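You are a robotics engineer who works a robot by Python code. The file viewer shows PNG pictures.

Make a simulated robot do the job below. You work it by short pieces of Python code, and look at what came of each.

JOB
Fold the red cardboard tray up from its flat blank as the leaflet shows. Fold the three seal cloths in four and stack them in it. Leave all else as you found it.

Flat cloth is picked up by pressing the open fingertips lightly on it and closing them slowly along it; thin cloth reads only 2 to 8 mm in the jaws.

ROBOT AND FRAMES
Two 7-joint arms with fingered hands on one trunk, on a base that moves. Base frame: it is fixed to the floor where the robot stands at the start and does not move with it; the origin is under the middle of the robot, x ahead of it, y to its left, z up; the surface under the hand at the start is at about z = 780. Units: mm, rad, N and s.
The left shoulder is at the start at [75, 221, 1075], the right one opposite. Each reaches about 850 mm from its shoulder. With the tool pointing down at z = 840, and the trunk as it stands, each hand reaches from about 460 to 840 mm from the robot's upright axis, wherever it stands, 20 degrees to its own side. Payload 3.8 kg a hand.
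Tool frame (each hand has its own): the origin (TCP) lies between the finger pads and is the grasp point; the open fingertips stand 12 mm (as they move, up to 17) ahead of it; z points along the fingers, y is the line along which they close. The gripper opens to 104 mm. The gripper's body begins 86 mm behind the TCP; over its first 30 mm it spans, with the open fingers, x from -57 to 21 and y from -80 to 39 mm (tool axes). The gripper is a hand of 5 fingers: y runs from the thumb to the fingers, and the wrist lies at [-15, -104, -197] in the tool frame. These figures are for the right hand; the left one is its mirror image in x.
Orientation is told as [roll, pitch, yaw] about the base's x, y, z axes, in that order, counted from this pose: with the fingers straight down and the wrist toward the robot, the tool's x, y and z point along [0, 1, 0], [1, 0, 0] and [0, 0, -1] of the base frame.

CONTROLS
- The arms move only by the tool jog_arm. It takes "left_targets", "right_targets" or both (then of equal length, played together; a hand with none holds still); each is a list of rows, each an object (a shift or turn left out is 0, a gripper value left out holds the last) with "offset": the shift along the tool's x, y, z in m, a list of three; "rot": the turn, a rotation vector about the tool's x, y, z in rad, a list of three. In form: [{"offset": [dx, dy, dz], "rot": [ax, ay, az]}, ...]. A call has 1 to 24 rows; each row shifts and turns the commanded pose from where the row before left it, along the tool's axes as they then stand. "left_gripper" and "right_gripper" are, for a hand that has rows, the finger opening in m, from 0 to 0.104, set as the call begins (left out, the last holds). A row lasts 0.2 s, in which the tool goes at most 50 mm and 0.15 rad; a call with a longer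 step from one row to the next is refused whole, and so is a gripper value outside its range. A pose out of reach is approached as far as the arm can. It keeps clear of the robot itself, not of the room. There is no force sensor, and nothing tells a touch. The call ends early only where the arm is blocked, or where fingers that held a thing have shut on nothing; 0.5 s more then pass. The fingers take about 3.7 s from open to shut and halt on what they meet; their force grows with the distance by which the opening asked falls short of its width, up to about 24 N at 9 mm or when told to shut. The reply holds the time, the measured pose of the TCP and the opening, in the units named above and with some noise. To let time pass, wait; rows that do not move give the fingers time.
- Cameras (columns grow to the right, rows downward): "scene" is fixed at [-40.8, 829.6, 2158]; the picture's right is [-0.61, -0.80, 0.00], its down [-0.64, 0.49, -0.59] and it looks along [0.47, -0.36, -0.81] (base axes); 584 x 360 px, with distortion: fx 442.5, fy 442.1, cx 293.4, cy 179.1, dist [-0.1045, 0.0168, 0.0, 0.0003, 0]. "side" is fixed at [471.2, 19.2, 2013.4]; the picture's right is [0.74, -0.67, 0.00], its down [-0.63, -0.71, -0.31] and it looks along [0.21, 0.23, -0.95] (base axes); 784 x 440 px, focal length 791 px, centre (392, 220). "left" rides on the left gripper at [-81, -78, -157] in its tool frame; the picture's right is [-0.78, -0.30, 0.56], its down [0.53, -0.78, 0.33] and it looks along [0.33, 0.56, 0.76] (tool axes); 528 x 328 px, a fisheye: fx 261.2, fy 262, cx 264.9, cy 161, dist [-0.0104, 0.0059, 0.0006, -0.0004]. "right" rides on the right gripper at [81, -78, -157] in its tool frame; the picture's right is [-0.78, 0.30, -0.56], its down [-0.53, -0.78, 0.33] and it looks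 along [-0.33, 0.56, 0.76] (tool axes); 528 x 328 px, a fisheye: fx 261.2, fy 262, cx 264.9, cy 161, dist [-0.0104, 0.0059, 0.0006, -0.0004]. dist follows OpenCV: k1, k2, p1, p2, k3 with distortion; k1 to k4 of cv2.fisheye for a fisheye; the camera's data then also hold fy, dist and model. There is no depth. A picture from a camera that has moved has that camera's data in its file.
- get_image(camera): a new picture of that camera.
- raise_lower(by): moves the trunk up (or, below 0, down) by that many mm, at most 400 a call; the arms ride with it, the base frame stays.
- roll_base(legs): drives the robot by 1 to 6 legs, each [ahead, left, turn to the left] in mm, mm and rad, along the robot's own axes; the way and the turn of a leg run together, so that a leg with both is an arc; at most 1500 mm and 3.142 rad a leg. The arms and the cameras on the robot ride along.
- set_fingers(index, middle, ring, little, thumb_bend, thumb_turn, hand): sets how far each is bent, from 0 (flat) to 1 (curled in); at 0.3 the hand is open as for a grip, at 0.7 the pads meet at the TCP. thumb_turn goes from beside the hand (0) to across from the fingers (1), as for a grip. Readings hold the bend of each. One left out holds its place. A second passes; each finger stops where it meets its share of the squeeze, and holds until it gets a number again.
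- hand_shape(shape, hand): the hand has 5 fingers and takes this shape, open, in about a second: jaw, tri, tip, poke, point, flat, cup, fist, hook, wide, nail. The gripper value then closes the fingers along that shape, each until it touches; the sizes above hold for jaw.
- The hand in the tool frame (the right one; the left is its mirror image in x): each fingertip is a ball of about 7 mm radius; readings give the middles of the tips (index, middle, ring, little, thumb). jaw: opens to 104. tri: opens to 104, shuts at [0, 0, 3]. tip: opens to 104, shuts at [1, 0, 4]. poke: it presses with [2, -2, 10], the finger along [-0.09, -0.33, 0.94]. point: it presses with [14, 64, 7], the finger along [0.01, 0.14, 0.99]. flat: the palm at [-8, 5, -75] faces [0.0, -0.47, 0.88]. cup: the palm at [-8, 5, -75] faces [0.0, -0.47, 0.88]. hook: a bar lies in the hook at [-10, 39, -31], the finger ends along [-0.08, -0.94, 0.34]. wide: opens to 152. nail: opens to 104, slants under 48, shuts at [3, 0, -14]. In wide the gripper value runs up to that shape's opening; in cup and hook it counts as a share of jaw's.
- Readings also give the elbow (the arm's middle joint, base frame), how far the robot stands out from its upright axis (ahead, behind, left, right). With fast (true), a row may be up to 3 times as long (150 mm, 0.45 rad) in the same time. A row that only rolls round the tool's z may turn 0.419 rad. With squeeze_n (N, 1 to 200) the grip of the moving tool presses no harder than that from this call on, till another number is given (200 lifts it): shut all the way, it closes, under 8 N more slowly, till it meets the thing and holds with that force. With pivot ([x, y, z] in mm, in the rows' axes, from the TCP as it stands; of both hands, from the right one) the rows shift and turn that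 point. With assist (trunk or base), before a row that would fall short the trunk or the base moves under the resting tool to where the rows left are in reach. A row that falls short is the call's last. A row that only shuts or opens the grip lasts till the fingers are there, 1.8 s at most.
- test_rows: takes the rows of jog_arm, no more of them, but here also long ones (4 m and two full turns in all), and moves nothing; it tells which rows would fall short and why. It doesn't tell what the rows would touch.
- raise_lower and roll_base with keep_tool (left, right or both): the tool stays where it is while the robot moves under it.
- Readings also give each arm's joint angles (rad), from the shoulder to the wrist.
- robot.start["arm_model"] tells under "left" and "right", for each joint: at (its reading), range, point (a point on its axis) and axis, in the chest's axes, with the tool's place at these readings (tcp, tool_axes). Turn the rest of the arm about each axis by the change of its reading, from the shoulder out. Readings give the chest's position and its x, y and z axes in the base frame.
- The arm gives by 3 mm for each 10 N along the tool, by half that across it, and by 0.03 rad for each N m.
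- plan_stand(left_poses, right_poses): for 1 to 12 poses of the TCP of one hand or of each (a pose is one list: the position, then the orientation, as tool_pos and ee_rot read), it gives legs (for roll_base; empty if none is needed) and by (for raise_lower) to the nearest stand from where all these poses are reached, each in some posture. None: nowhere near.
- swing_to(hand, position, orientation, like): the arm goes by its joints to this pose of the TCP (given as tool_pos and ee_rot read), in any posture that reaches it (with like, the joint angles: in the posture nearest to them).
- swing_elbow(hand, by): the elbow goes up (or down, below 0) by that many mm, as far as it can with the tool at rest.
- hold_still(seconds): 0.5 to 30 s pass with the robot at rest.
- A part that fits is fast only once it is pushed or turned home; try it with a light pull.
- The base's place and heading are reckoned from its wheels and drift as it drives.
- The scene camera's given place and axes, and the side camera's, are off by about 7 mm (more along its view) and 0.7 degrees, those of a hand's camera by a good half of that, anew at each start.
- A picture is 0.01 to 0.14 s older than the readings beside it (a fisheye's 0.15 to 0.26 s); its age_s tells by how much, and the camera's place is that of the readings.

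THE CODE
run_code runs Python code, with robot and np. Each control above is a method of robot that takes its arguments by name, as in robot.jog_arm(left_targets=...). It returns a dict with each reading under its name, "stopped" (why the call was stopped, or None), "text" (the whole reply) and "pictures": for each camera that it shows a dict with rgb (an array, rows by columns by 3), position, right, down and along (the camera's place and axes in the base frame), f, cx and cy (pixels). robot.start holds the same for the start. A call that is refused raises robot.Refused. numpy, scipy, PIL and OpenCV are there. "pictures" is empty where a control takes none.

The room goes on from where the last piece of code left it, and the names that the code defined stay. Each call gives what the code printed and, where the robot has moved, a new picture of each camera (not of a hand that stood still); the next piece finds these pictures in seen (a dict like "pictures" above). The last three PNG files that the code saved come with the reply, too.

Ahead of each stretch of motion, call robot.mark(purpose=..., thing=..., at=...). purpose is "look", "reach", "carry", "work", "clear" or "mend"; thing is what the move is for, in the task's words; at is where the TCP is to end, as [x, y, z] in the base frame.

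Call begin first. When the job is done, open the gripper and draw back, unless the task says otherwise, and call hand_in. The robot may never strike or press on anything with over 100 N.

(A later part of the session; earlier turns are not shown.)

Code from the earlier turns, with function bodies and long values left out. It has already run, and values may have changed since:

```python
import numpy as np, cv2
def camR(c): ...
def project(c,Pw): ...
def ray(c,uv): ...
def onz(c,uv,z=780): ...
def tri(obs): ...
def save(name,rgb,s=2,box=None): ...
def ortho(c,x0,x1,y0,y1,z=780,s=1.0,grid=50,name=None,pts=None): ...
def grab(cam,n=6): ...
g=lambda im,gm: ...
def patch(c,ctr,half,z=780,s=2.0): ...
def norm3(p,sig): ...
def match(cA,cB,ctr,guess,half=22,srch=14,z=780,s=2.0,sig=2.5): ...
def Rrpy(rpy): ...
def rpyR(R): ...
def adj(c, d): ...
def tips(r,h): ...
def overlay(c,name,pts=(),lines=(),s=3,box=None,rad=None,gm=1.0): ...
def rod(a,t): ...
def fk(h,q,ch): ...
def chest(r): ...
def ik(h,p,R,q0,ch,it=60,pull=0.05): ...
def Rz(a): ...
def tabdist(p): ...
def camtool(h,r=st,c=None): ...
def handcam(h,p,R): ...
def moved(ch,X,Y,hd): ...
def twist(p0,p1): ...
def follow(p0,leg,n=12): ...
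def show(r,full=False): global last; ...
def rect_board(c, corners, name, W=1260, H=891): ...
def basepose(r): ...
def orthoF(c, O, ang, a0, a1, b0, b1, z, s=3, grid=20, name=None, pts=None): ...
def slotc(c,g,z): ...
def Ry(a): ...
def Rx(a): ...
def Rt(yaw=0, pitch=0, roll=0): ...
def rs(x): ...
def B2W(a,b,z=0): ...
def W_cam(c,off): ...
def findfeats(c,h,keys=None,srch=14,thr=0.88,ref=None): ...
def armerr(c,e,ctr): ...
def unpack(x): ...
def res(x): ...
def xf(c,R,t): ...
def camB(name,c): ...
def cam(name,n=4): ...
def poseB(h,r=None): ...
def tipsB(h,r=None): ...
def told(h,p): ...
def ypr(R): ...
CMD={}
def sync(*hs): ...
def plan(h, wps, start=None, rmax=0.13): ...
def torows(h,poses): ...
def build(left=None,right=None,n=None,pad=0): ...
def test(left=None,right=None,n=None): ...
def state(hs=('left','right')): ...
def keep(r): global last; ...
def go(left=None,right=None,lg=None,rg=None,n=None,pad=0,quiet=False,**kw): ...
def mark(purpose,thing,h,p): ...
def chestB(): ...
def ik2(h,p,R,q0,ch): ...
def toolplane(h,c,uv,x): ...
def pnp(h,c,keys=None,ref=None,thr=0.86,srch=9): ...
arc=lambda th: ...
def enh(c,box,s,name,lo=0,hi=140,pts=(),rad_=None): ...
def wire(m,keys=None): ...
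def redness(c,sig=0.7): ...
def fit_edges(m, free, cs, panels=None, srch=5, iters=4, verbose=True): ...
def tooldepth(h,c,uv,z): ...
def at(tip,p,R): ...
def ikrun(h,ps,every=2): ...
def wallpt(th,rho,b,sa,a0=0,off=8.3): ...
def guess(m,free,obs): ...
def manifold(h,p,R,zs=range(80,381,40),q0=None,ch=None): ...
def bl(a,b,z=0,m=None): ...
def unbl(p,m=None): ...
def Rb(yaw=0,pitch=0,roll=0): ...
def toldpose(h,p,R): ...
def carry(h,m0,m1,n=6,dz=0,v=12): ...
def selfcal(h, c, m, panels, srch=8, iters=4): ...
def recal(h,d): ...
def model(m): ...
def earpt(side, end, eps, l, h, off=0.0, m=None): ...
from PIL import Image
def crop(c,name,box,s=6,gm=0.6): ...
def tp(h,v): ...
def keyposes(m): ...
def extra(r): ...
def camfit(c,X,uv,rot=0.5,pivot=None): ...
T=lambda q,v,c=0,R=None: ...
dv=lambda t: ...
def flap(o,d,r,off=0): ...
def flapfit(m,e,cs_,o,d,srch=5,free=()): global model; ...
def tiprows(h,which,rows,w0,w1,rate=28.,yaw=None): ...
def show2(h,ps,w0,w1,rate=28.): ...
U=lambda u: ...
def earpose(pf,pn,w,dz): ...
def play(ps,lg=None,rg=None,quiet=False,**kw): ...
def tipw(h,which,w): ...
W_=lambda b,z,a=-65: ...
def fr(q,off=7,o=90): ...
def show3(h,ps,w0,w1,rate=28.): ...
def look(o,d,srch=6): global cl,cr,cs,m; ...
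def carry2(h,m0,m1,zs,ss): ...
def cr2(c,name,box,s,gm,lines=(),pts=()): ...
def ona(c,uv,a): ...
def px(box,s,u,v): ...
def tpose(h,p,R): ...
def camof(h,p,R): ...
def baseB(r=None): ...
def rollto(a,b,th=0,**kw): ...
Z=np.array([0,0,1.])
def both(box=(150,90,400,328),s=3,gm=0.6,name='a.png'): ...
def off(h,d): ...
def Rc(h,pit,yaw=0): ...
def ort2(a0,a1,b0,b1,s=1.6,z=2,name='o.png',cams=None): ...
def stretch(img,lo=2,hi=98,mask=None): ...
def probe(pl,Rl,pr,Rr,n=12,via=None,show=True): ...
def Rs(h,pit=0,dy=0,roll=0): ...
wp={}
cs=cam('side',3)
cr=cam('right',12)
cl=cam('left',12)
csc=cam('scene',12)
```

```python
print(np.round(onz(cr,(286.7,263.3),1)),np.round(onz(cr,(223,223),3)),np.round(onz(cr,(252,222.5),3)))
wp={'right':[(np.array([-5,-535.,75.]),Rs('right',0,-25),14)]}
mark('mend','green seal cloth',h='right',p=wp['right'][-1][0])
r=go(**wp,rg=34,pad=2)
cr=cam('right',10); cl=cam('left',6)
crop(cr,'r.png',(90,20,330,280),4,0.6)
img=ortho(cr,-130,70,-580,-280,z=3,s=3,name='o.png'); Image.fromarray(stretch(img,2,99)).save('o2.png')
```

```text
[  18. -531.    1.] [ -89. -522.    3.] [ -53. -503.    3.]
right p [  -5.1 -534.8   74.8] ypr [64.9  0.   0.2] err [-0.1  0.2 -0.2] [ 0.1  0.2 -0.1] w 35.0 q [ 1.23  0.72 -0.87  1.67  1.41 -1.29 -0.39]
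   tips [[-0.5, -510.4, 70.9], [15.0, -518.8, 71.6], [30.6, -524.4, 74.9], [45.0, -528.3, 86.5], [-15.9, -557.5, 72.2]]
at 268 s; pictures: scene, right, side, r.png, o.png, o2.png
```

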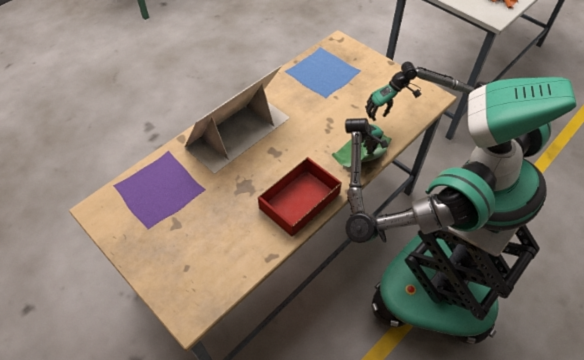

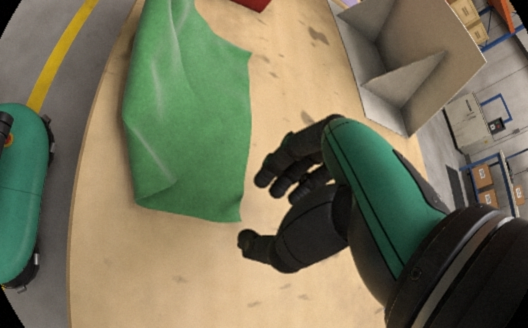

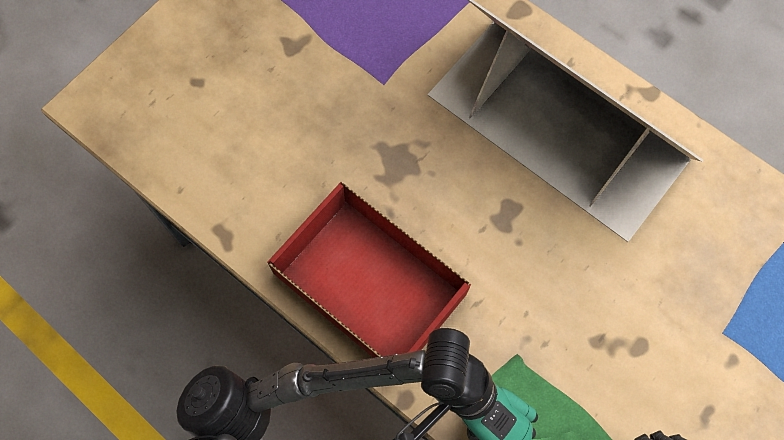

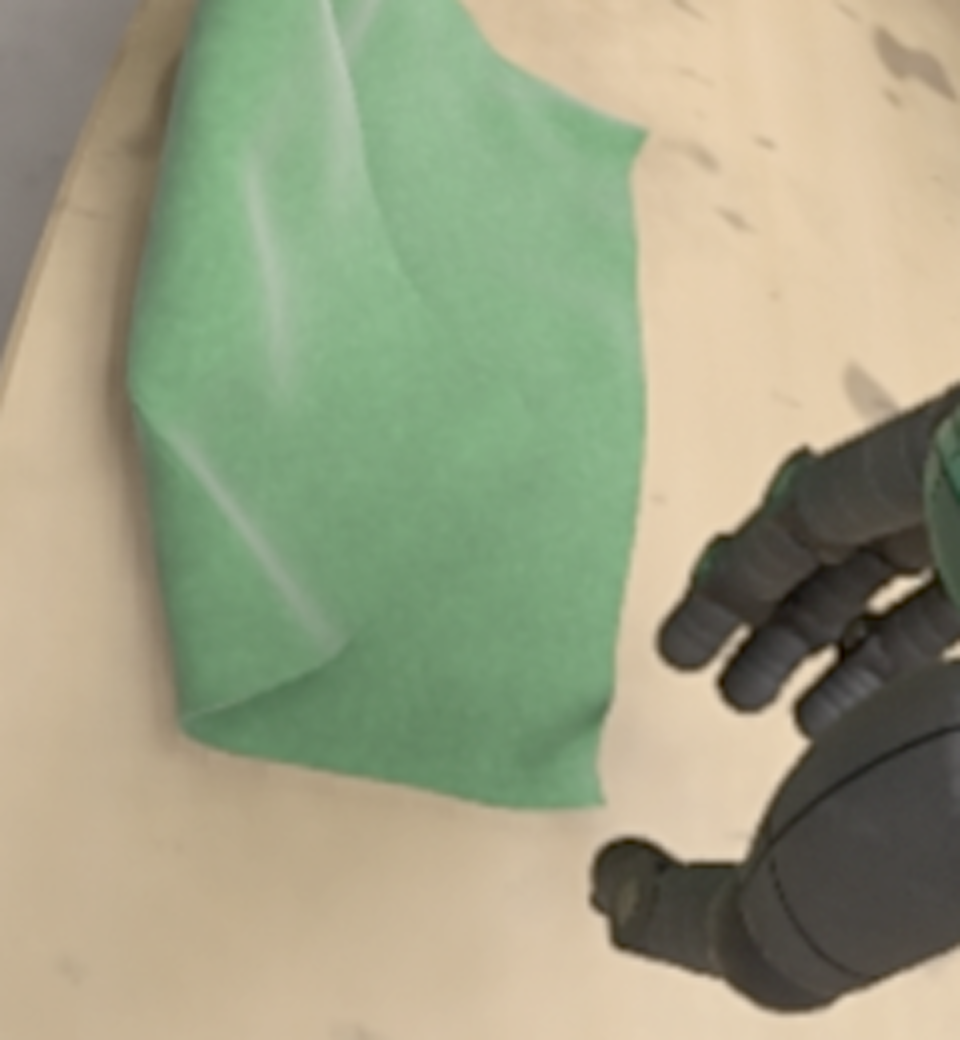

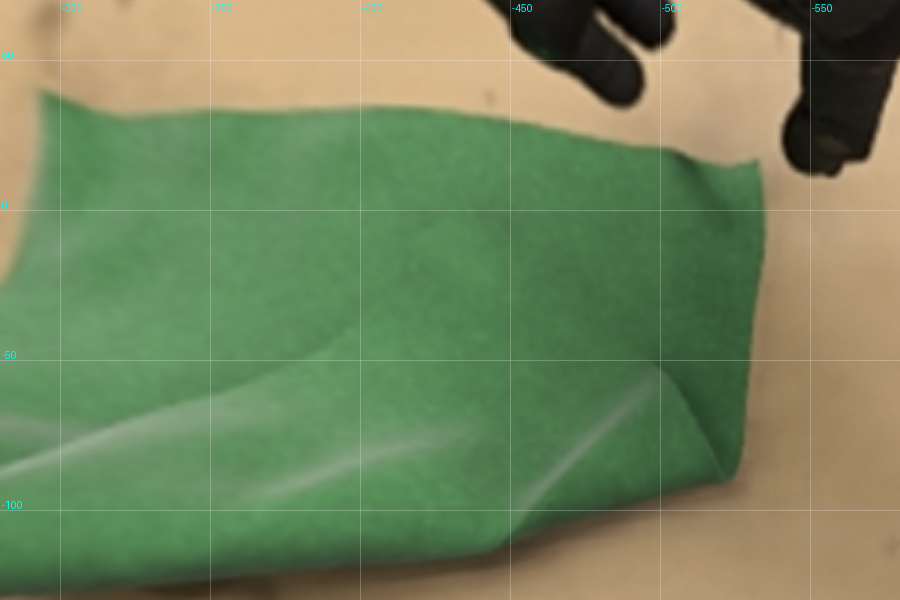

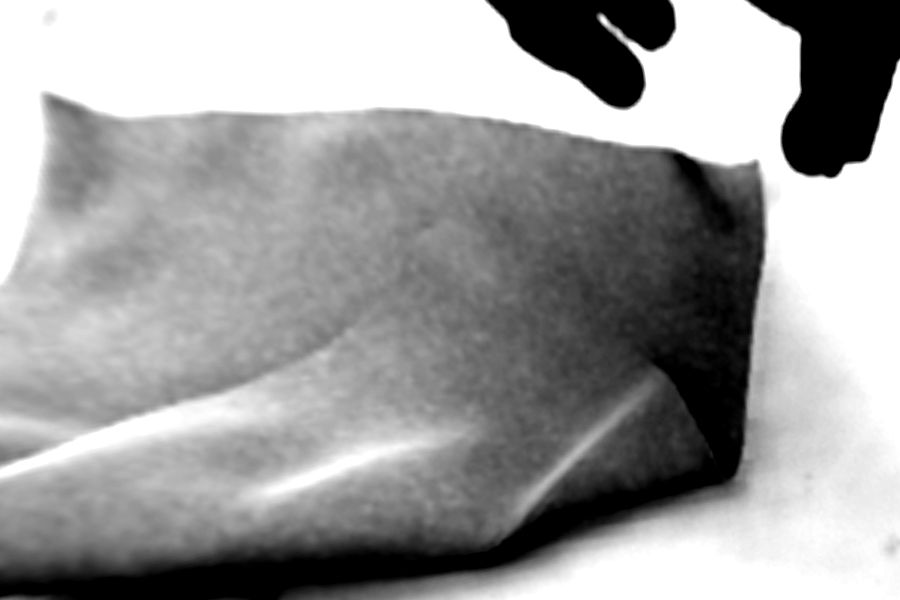

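```python
g=np.array([-27,-434.,0]); R_=Rt(70)
wp={'right':[(g+[3,-12,42],R_,16,12),(g+20*Z,R_,10),(g+10.5*Z,R_,4)]}
mark('mend','green seal cloth',h='right',p=wp['right'][-1][0])
go(**wp,rg=30,pad=2)
cr=cam('right',6); crop(cr,'r0.png',(150,90,350,290),4,0.6)
r=play({'right':[CMD['right']]*9},rg=0,squeeze_n=12)
cr=cam('right',6); crop(cr,'r1.png',(150,90,350,290),4,0.6); print(last['right_bend'])
im=Image.new('RGB',(1600,800)); im.paste(Image.open('r0.png'),(0,0)); im.paste(Image.open('r1.png'),(800,0)); im.save('r.png')
```

```text
right p [ -27.3 -433.7   12.5] ypr [69.9  0.2  0.1] err [-0.3  0.3  2. ] [-0.2  0.2 -0.1] w 28.9 q [ 1.18  0.51 -1.    1.63  1.24 -1.19 -0.34]
   tips [[-25.5, -411.6, 8.5], [-9.0, -416.3, 7.8], [8.0, -422.2, 12.2], [22.2, -426.0, 23.3], [-35.4, -455.4, 9.5]]
right p [ -27.4 -433.1   13.4] ypr [69.9 -0.2  0. ] err [-0.4  0.9  2.9] [ 0.2 -0.1 -0.1] w 0.0 q [ 1.18  0.51 -1.    1.63  1.24 -1.19 -0.34]
   tips [[-33.5, -428.3, 9.6], [-14.9, -433.2, 9.7], [-0.7, -442.1, 12.4], [13.1, -445.7, 25.6], [-30.9, -443.6, 9.1]]
[0.7, 0.71, 0.72, 0.72, 0.7, 1.0]
at 275 s; pictures: scene, right, side, r0.png, r1.png, r.png
```

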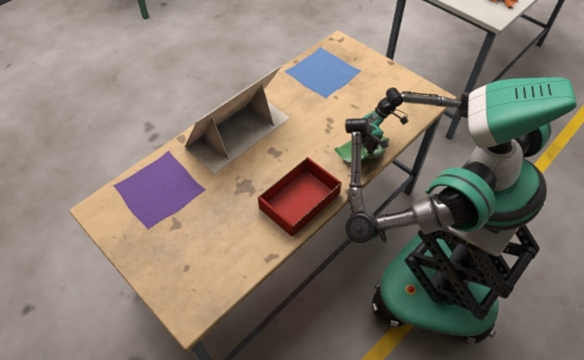

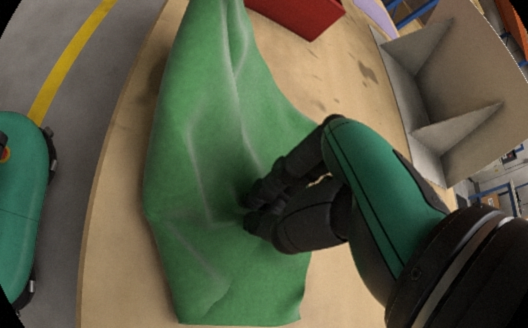

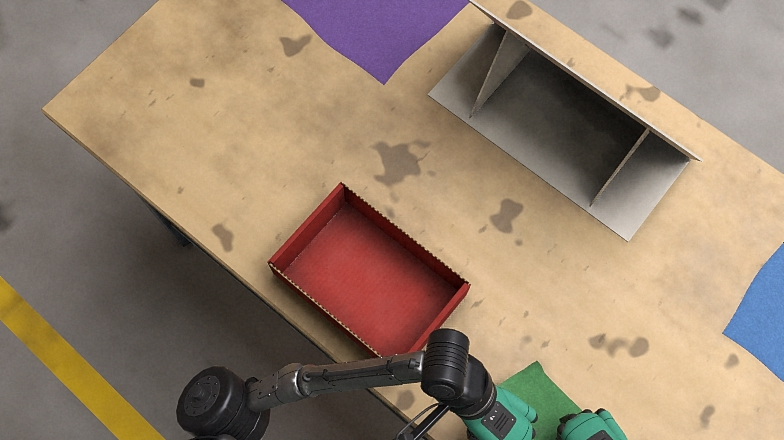

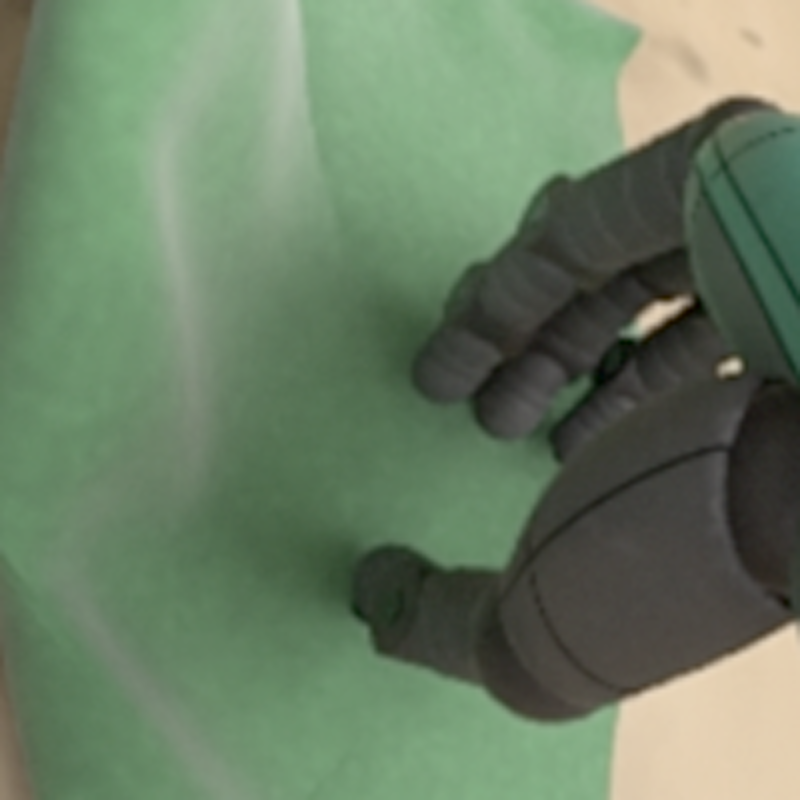

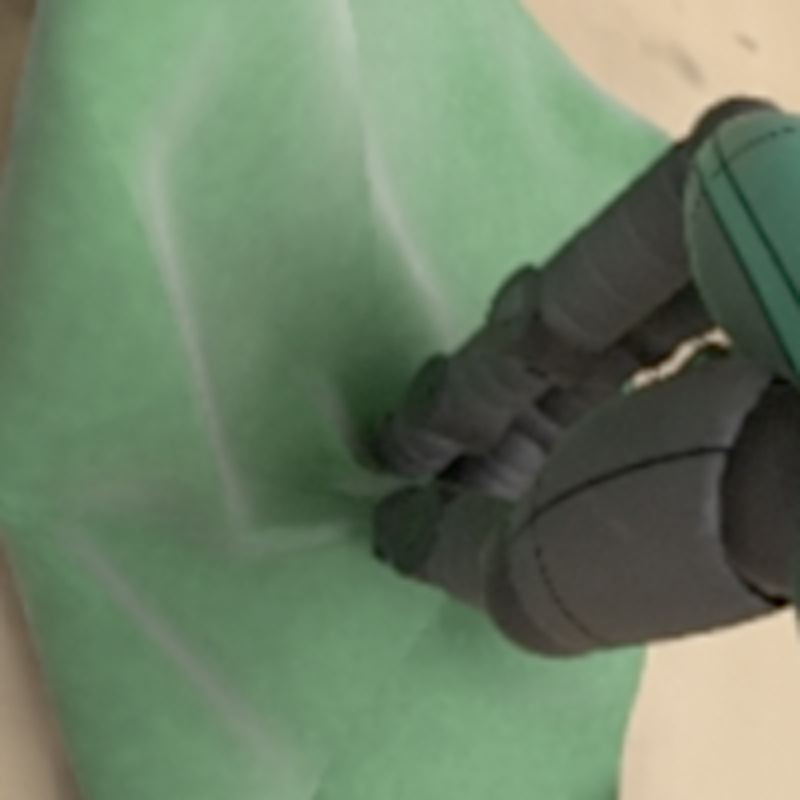

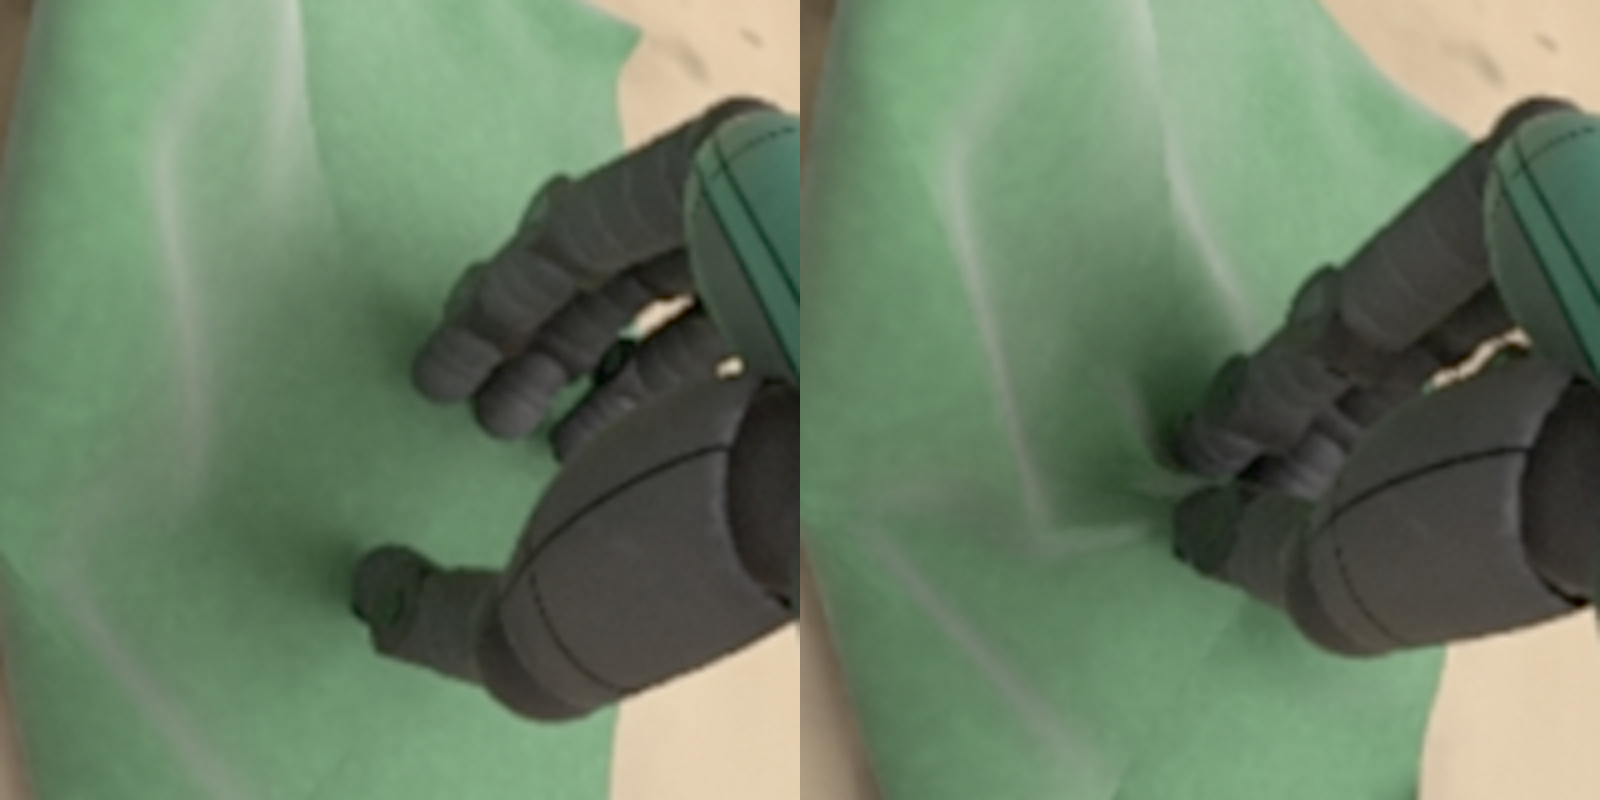

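```python
wp={'right':[(off('right',[0,0,20]),None,7,6),(off('right',[-6,-12,42]),None,9)]}
mark('mend','green seal cloth',h='right',p=wp['right'][-1][0])
r=go(**wp,pad=2,squeeze_n=10)
cr=cam('right',6); cl=cam('left',6); csc=cam('scene',8); cs=cam('side',4)
crop(cr,'r.png',(110,0,380,328),3.2,0.6); crop(cl,'l.png',(170,40,350,320),3.7,0.6); crop(csc,'sc.png',(325,105,405,180),13,0.7)
```

```text
right p [ -33.6 -446.    51.9] ypr [69.9  0.   0. ] err [-0.6 -0.  -0.6] [ 0.   0.  -0.1] w 0.0 q [ 1.21  0.55 -0.95  1.7   1.29 -1.26 -0.3 ]
   tips [[-39.7, -441.2, 48.1], [-22.3, -445.7, 47.3], [-6.9, -455.1, 50.9], [6.9, -458.5, 64.1], [-37.6, -455.9, 47.8]]
at 276 s; pictures: scene, right, side, r.png, l.png, sc.png
```

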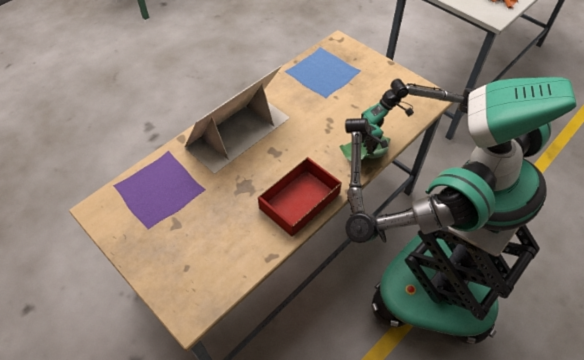

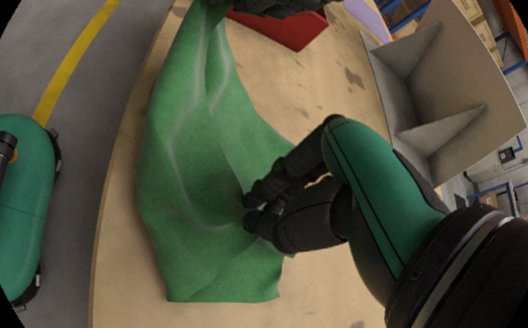

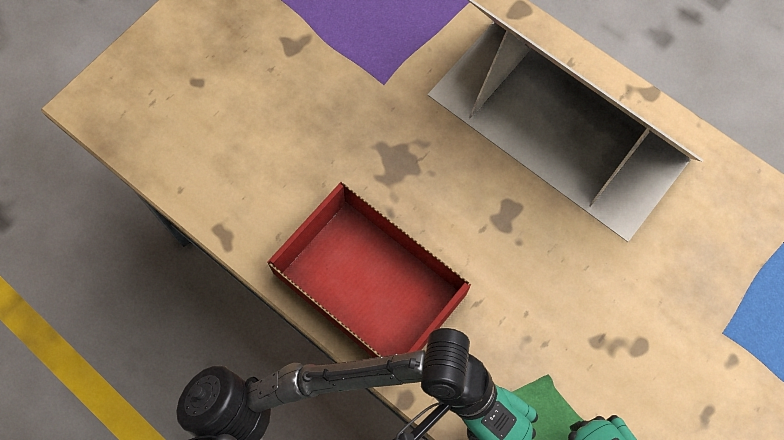

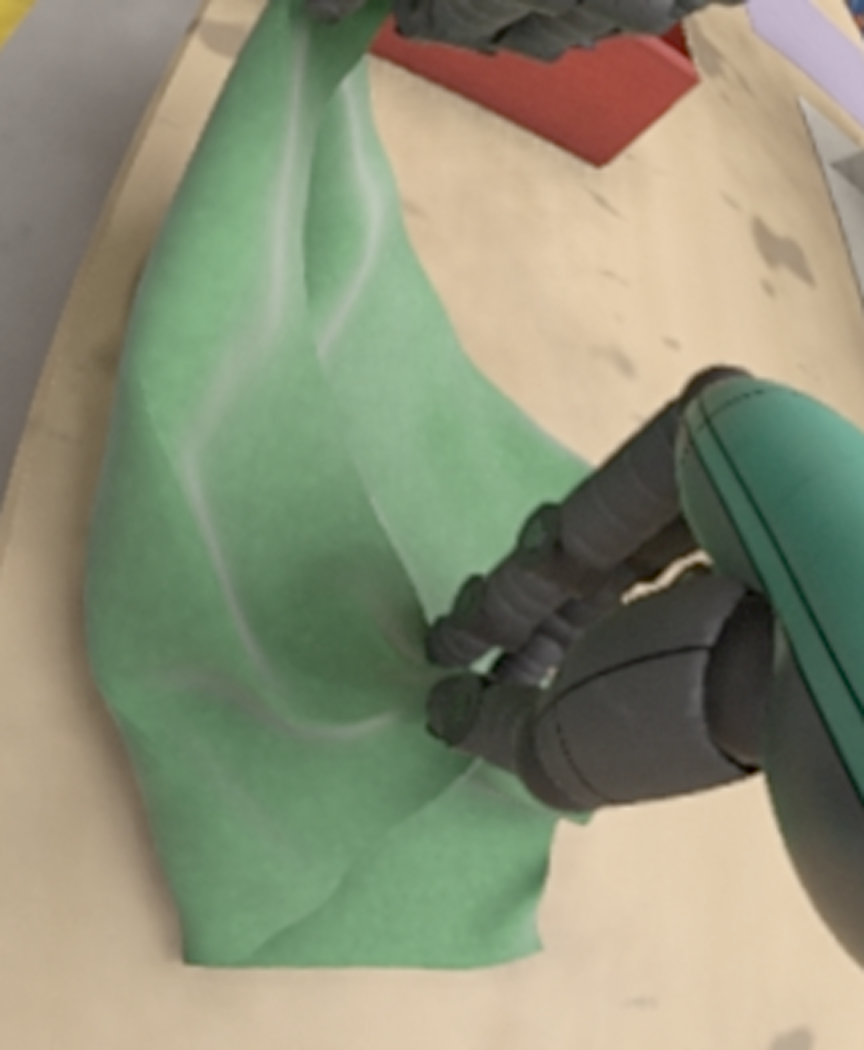

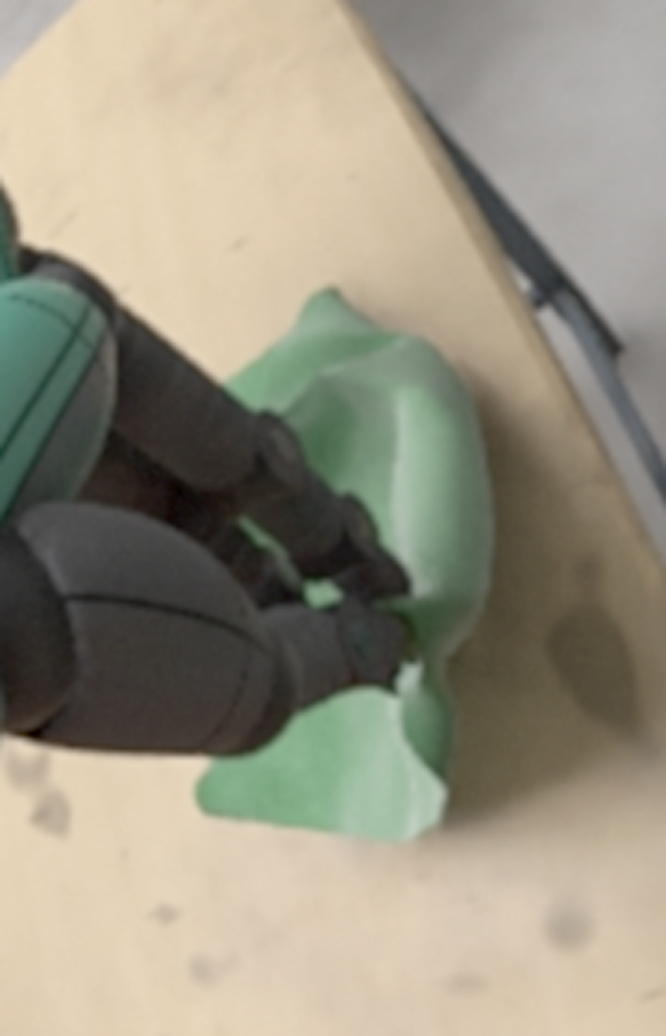

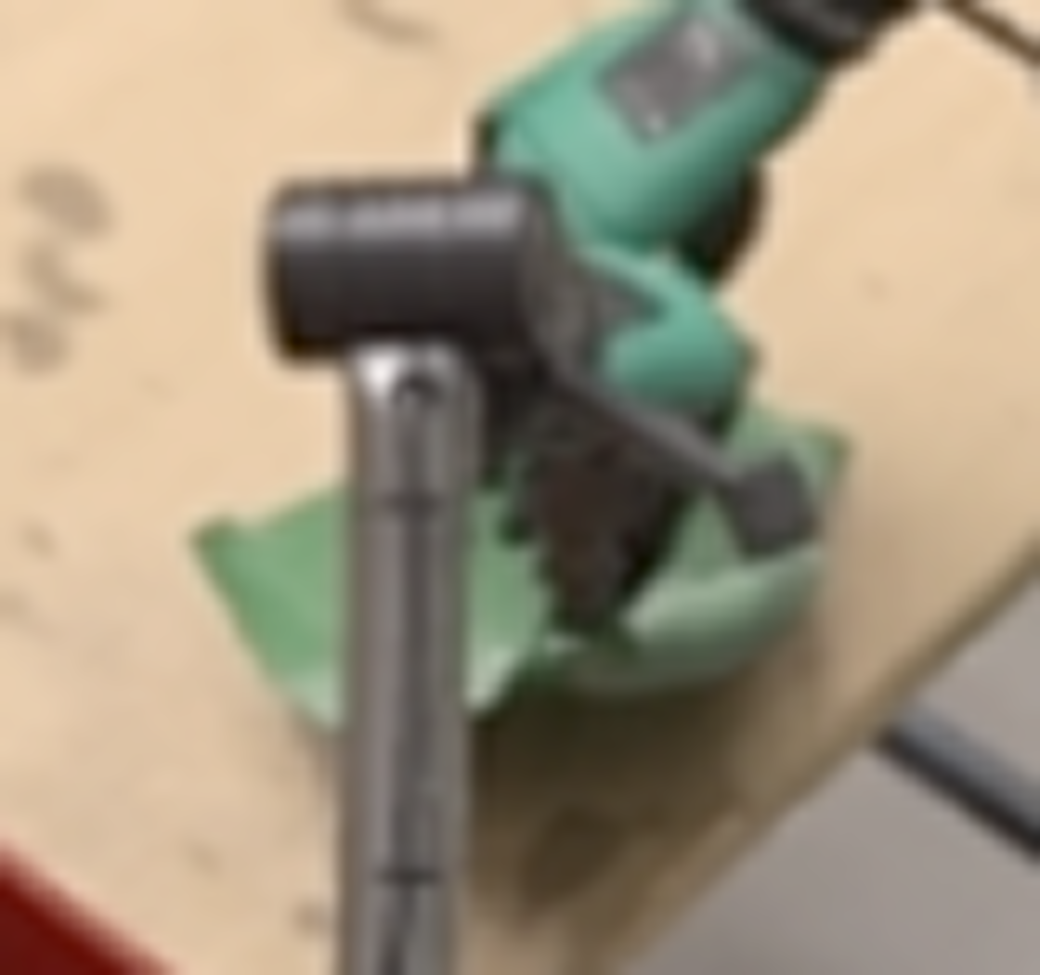

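```python
wp={'left':[(np.array([-112,-318.,45.]),None,14)],'right':[(np.array([-35,-446.,28.]),None,10)]}
mark('mend','green seal cloth',h='left',p=wp['left'][-1][0])
go(**wp,quiet=True)
wp={'left':[(off('left',[0,0,4]),None,1.2),(off('left',[10,0,35]),None,10,15),(np.array([20,-335.,85.]),Rs('left',0,10),20)],
    'right':[(off('right',[0,0,4]),None,1.2),(off('right',[0,-8,35]),None,10,15),(np.array([15,-520.,80.]),Rs('right',0,-10),14)]}
mark('mend','green seal cloth',h='right',p=wp['right'][-1][0])
go(**wp,lg=30,rg=30,pad=2)
cr=cam('right',8); cl=cam('left',8); cs=cam('side',4)
both(box=(60,0,380,300),s=2.4); ort2(-160,90,-590,-250,s=2.2,z=2); ortho(cs,-160,90,-590,-250,z=2,s=2.2,name='s.png')
```

```text
left p [  19.4 -334.7   85.3] ypr [-80.   -0.1  -0.2] err [-0.6  0.3  0.3] [-0.1  0.1 -0. ] w 30.6 q [ 1.2   0.49 -0.68  1.45  1.38 -1.52 -0.73]
   tips [[17.5, -357.4, 80.9], [33.8, -354.9, 81.9], [49.8, -351.7, 85.2], [65.2, -351.7, 96.5], [15.0, -312.0, 81.7]]
right p [  14.3 -520.1   80.2] ypr [79.9 -0.2  0. ] err [-0.7 -0.1  0.2] [ 0.2 -0.  -0.1] w 31.3 q [ 1.31  0.57 -0.87  1.43  1.52 -1.41 -0.73]
   tips [[13.2, -498.4, 76.7], [29.2, -500.7, 75.9], [46.4, -502.6, 79.5], [60.9, -503.6, 91.9], [10.1, -542.7, 77.2]]
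at 282 s; pictures: scene, right, left, side, _o.png, o.png, s.png
```

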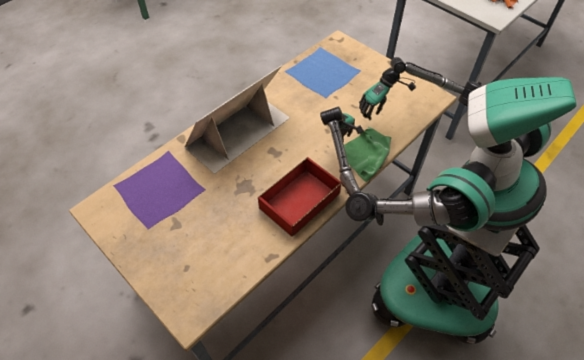

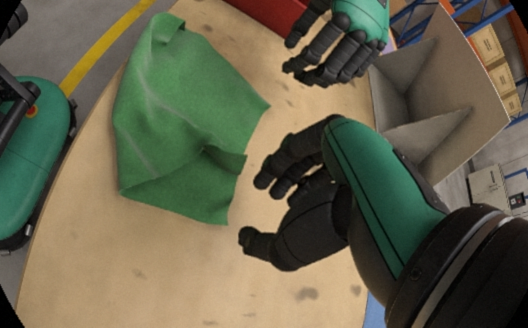

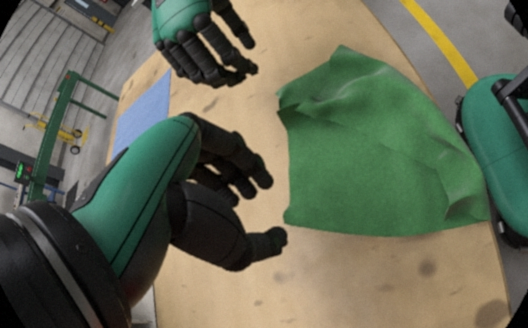

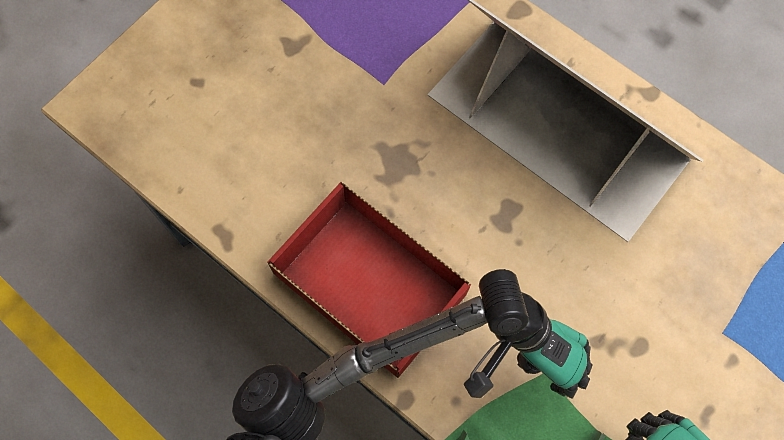

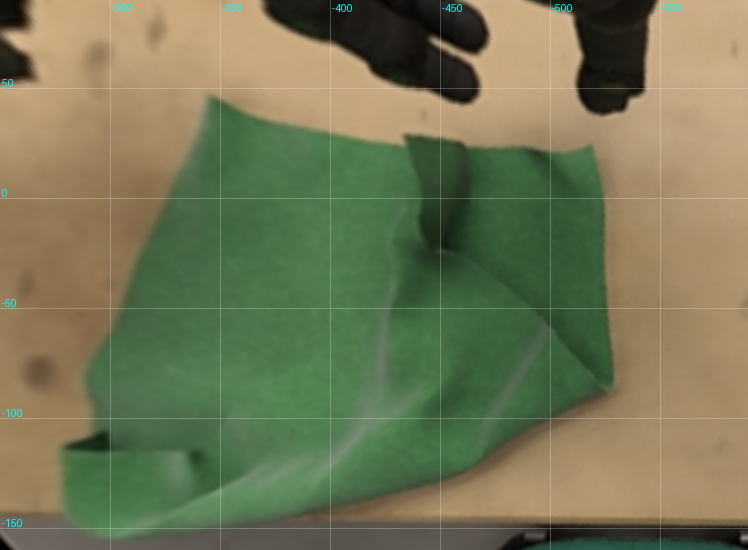

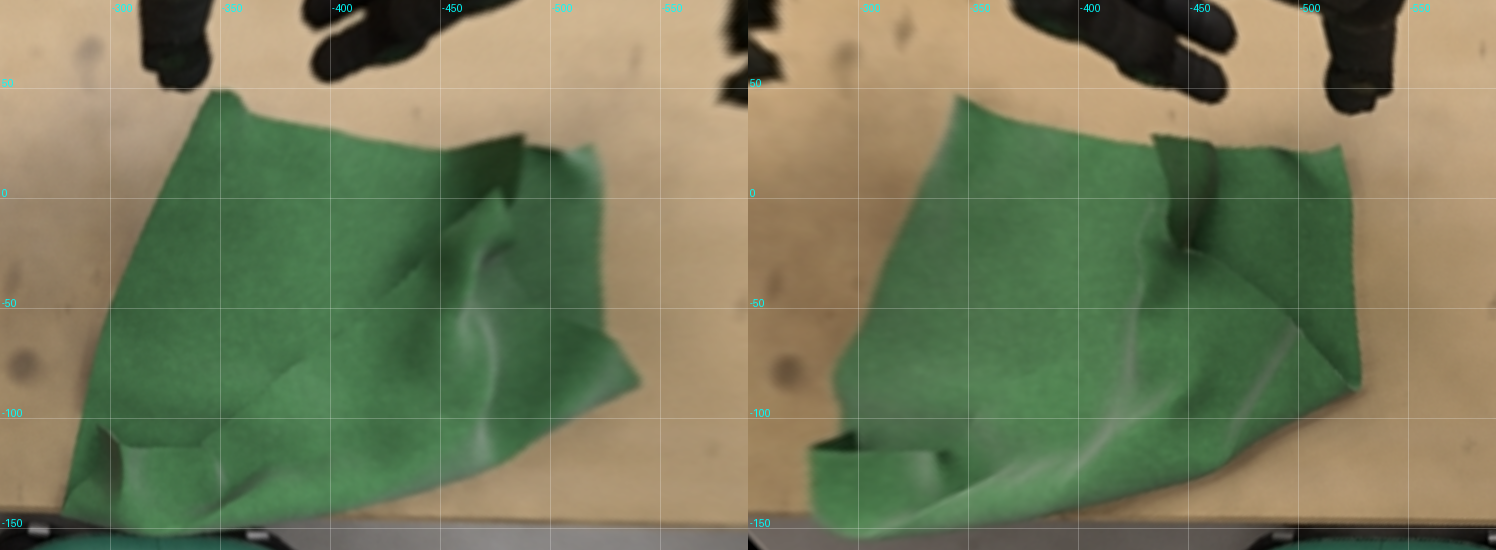

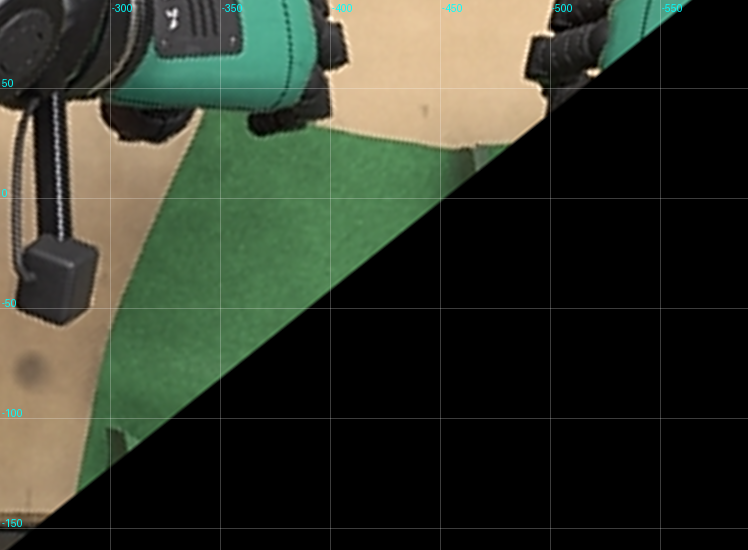

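```python
G={'left':np.array([23,-368.,0]),'right':np.array([8,-495.,0])}; RG={'left':Rt(-102),'right':Rt(86)}; ZC={'left':9.3,'right':10.5}
wp={h:[(G[h]+40*Z,RG[h],14,10),(G[h]+20*Z,RG[h],10),(G[h]+ZC[h]*Z,RG[h],4)] for h in G}
mark('mend','green seal cloth',h='right',p=wp['right'][-1][0])
go(**wp,lg=27,rg=27,pad=1)
cr=cam('right',4); cl=cam('left',4); both(box=(130,90,350,290),s=3.4,name='a0.png')
r=play({h:[CMD[h]]*8 for h in G},lg=0,rg=0,squeeze_n=12)
cr=cam('right',4); cl=cam('left',4); both(box=(130,90,350,290),s=3.4,name='a1.png')
```

```text
left p [  22.9 -368.3   10.6] ypr [-1.02e+02  1.00e-01  1.00e-01] err [-0.1 -0.3  1.3] [ 0.1 -0.1 -0. ] w 26.2 q [ 1.23  0.32 -0.78  1.12  1.42 -1.57 -1.21]
   tips [[12.6, -386.5, 6.7], [29.3, -391.4, 6.5], [44.5, -394.6, 10.4], [60.6, -399.3, 22.3], [27.6, -347.5, 7.6]]
right p [   7.4 -494.8   12.2] ypr [85.8  0.   0.1] err [-0.6  0.2  1.7] [ 0.   0.1 -0.2] w 27.5 q [ 1.22  0.5  -0.92  1.36  1.49 -1.34 -0.88]
   tips [[2.9, -473.9, 8.9], [19.3, -475.6, 7.8], [37.1, -475.5, 12.3], [52.0, -473.5, 23.8], [6.6, -515.4, 9.0]]
left p [  22.5 -367.7   11.2] ypr [-1.02e+02  2.00e-01  1.00e-01] err [-0.5  0.3  1.9] [ 0.1 -0.1 -0. ] w 0.0 q [ 1.23  0.32 -0.78  1.13  1.42 -1.57 -1.21]
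   tips [[15.3, -370.9, 7.3], [33.2, -372.1, 6.1], [49.1, -372.4, 11.2], [63.9, -378.5, 23.4], [23.4, -359.5, 7.5]]
right p [   6.9 -494.1   13. ] ypr [85.8 -0.2  0.1] err [-1.1  0.9  2.5] [ 0.2  0.1 -0.2] w 0.0 q [ 1.23  0.5  -0.92  1.36  1.49 -1.34 -0.88]
   tips [[1.3, -491.6, 10.0], [19.2, -492.2, 9.8], [34.9, -497.2, 13.3], [50.6, -496.2, 25.2], [6.8, -501.6, 9.1]]
at 288 s; pictures: scene, right, left, side, a0.png, a1.png
```

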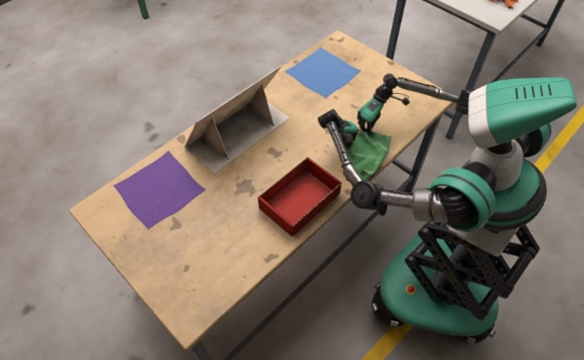

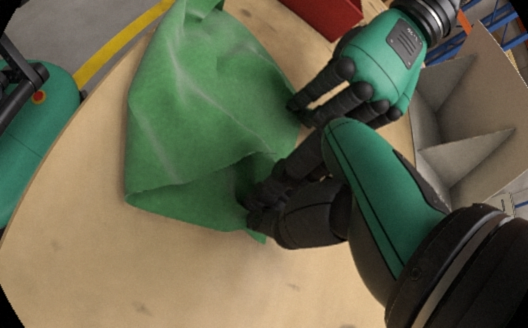

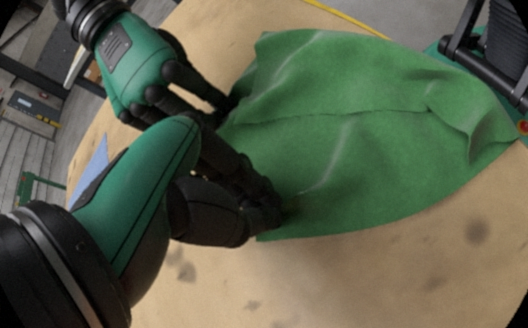

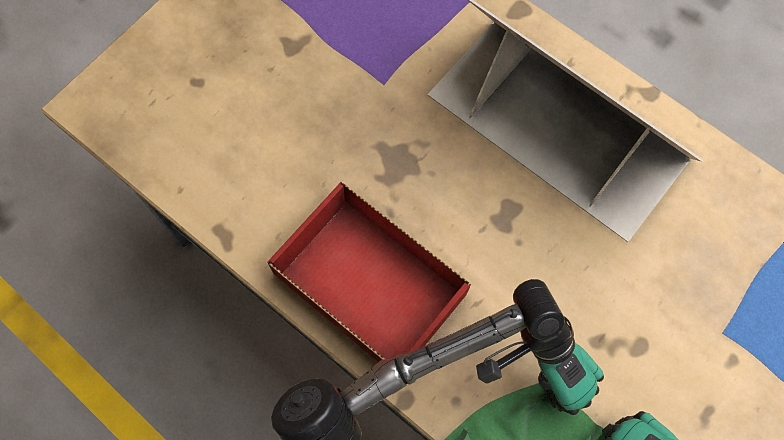

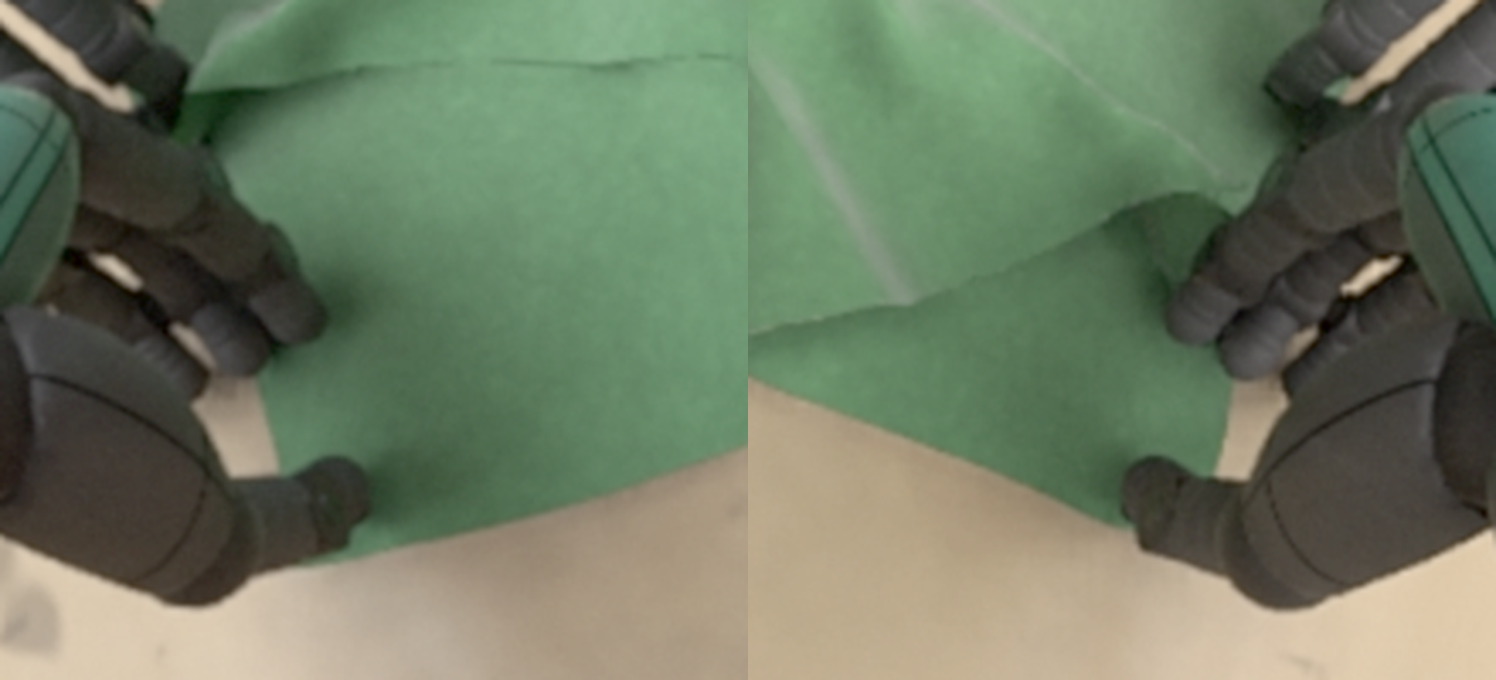

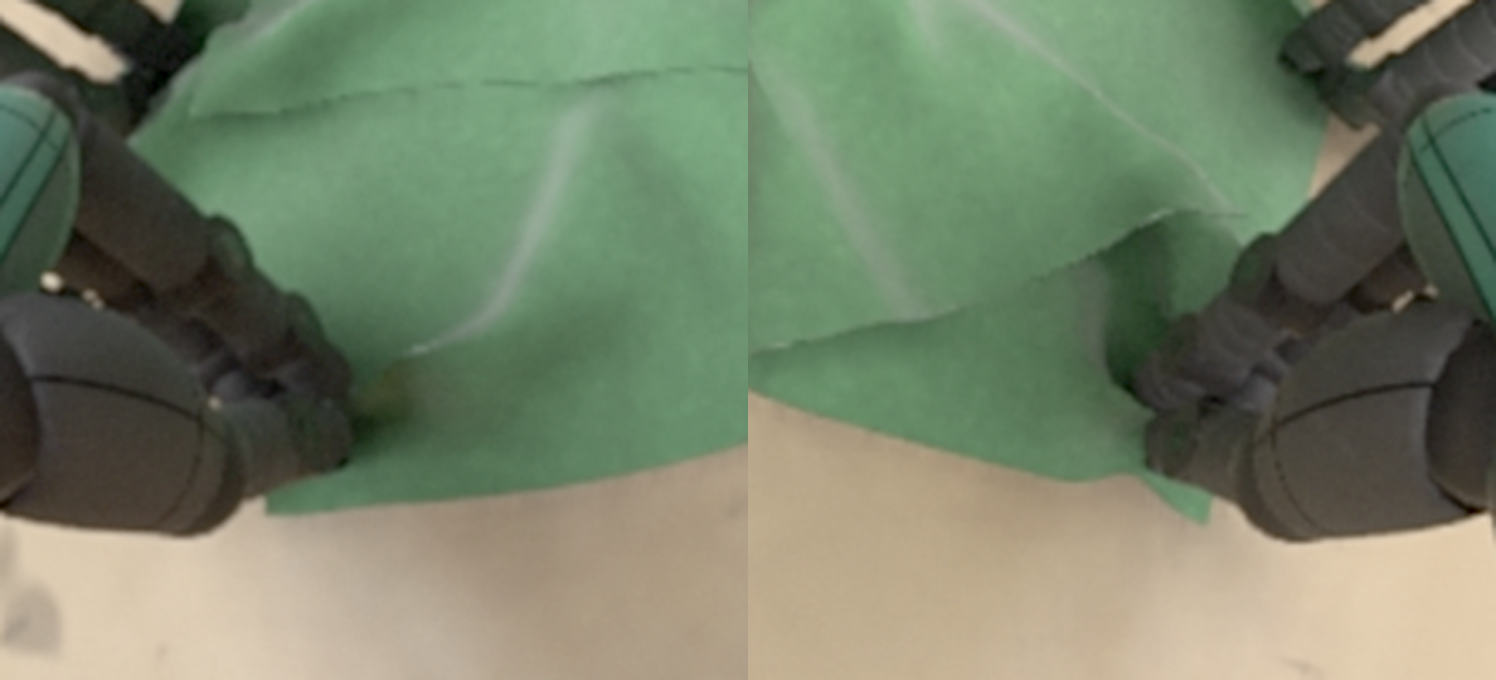

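```python
wp={}
for h,sg in(('left',1),('right',-1)):
    wp[h]=[(off(h,[0,2*sg,20]),None,7,8),(np.array([5,-432+sg*82,80.]),Rs(h,0,-8*sg*0),14,15),(np.array([-10,-432+sg*88,140.]),None,16)]
mark('mend','green seal cloth',h='right',p=wp['right'][-1][0])
r=go(**wp,pad=2,squeeze_n=10)
cr=cam('right',3); cl=cam('left',3); csc=cam('scene',4)
both(box=(60,0,380,300),s=2.4); crop(csc,'sc.png',(290,50,440,190),7,0.8)
```

```text
left p [ -10.3 -343.7  140.5] ypr [-90.    0.1   0. ] err [-0.3  0.3  0.5] [0.1 0.  0. ] w 0.0 q [ 1.29  0.48 -0.67  1.5   1.49 -1.67 -0.76]
   tips [[-17.2, -346.4, 136.7], [1.1, -345.8, 135.4], [16.7, -342.8, 140.4], [32.5, -345.6, 152.6], [-11.1, -335.5, 136.8]]
right p [ -10.6 -520.1  138.7] ypr [89.7 -0.1  0. ] err [-0.6 -0.1 -1.3] [ 0.1 -0.  -0.3] w 0.0 q [ 1.4   0.57 -0.83  1.46  1.63 -1.57 -0.79]
   tips [[-19.3, -514.9, 133.8], [1.3, -519.1, 134.0], [17.4, -521.2, 139.0], [33.1, -519.2, 150.9], [-9.5, -521.3, 135.7]]
at 291 s; pictures: scene, right, left, side, a.png, sc.png
```

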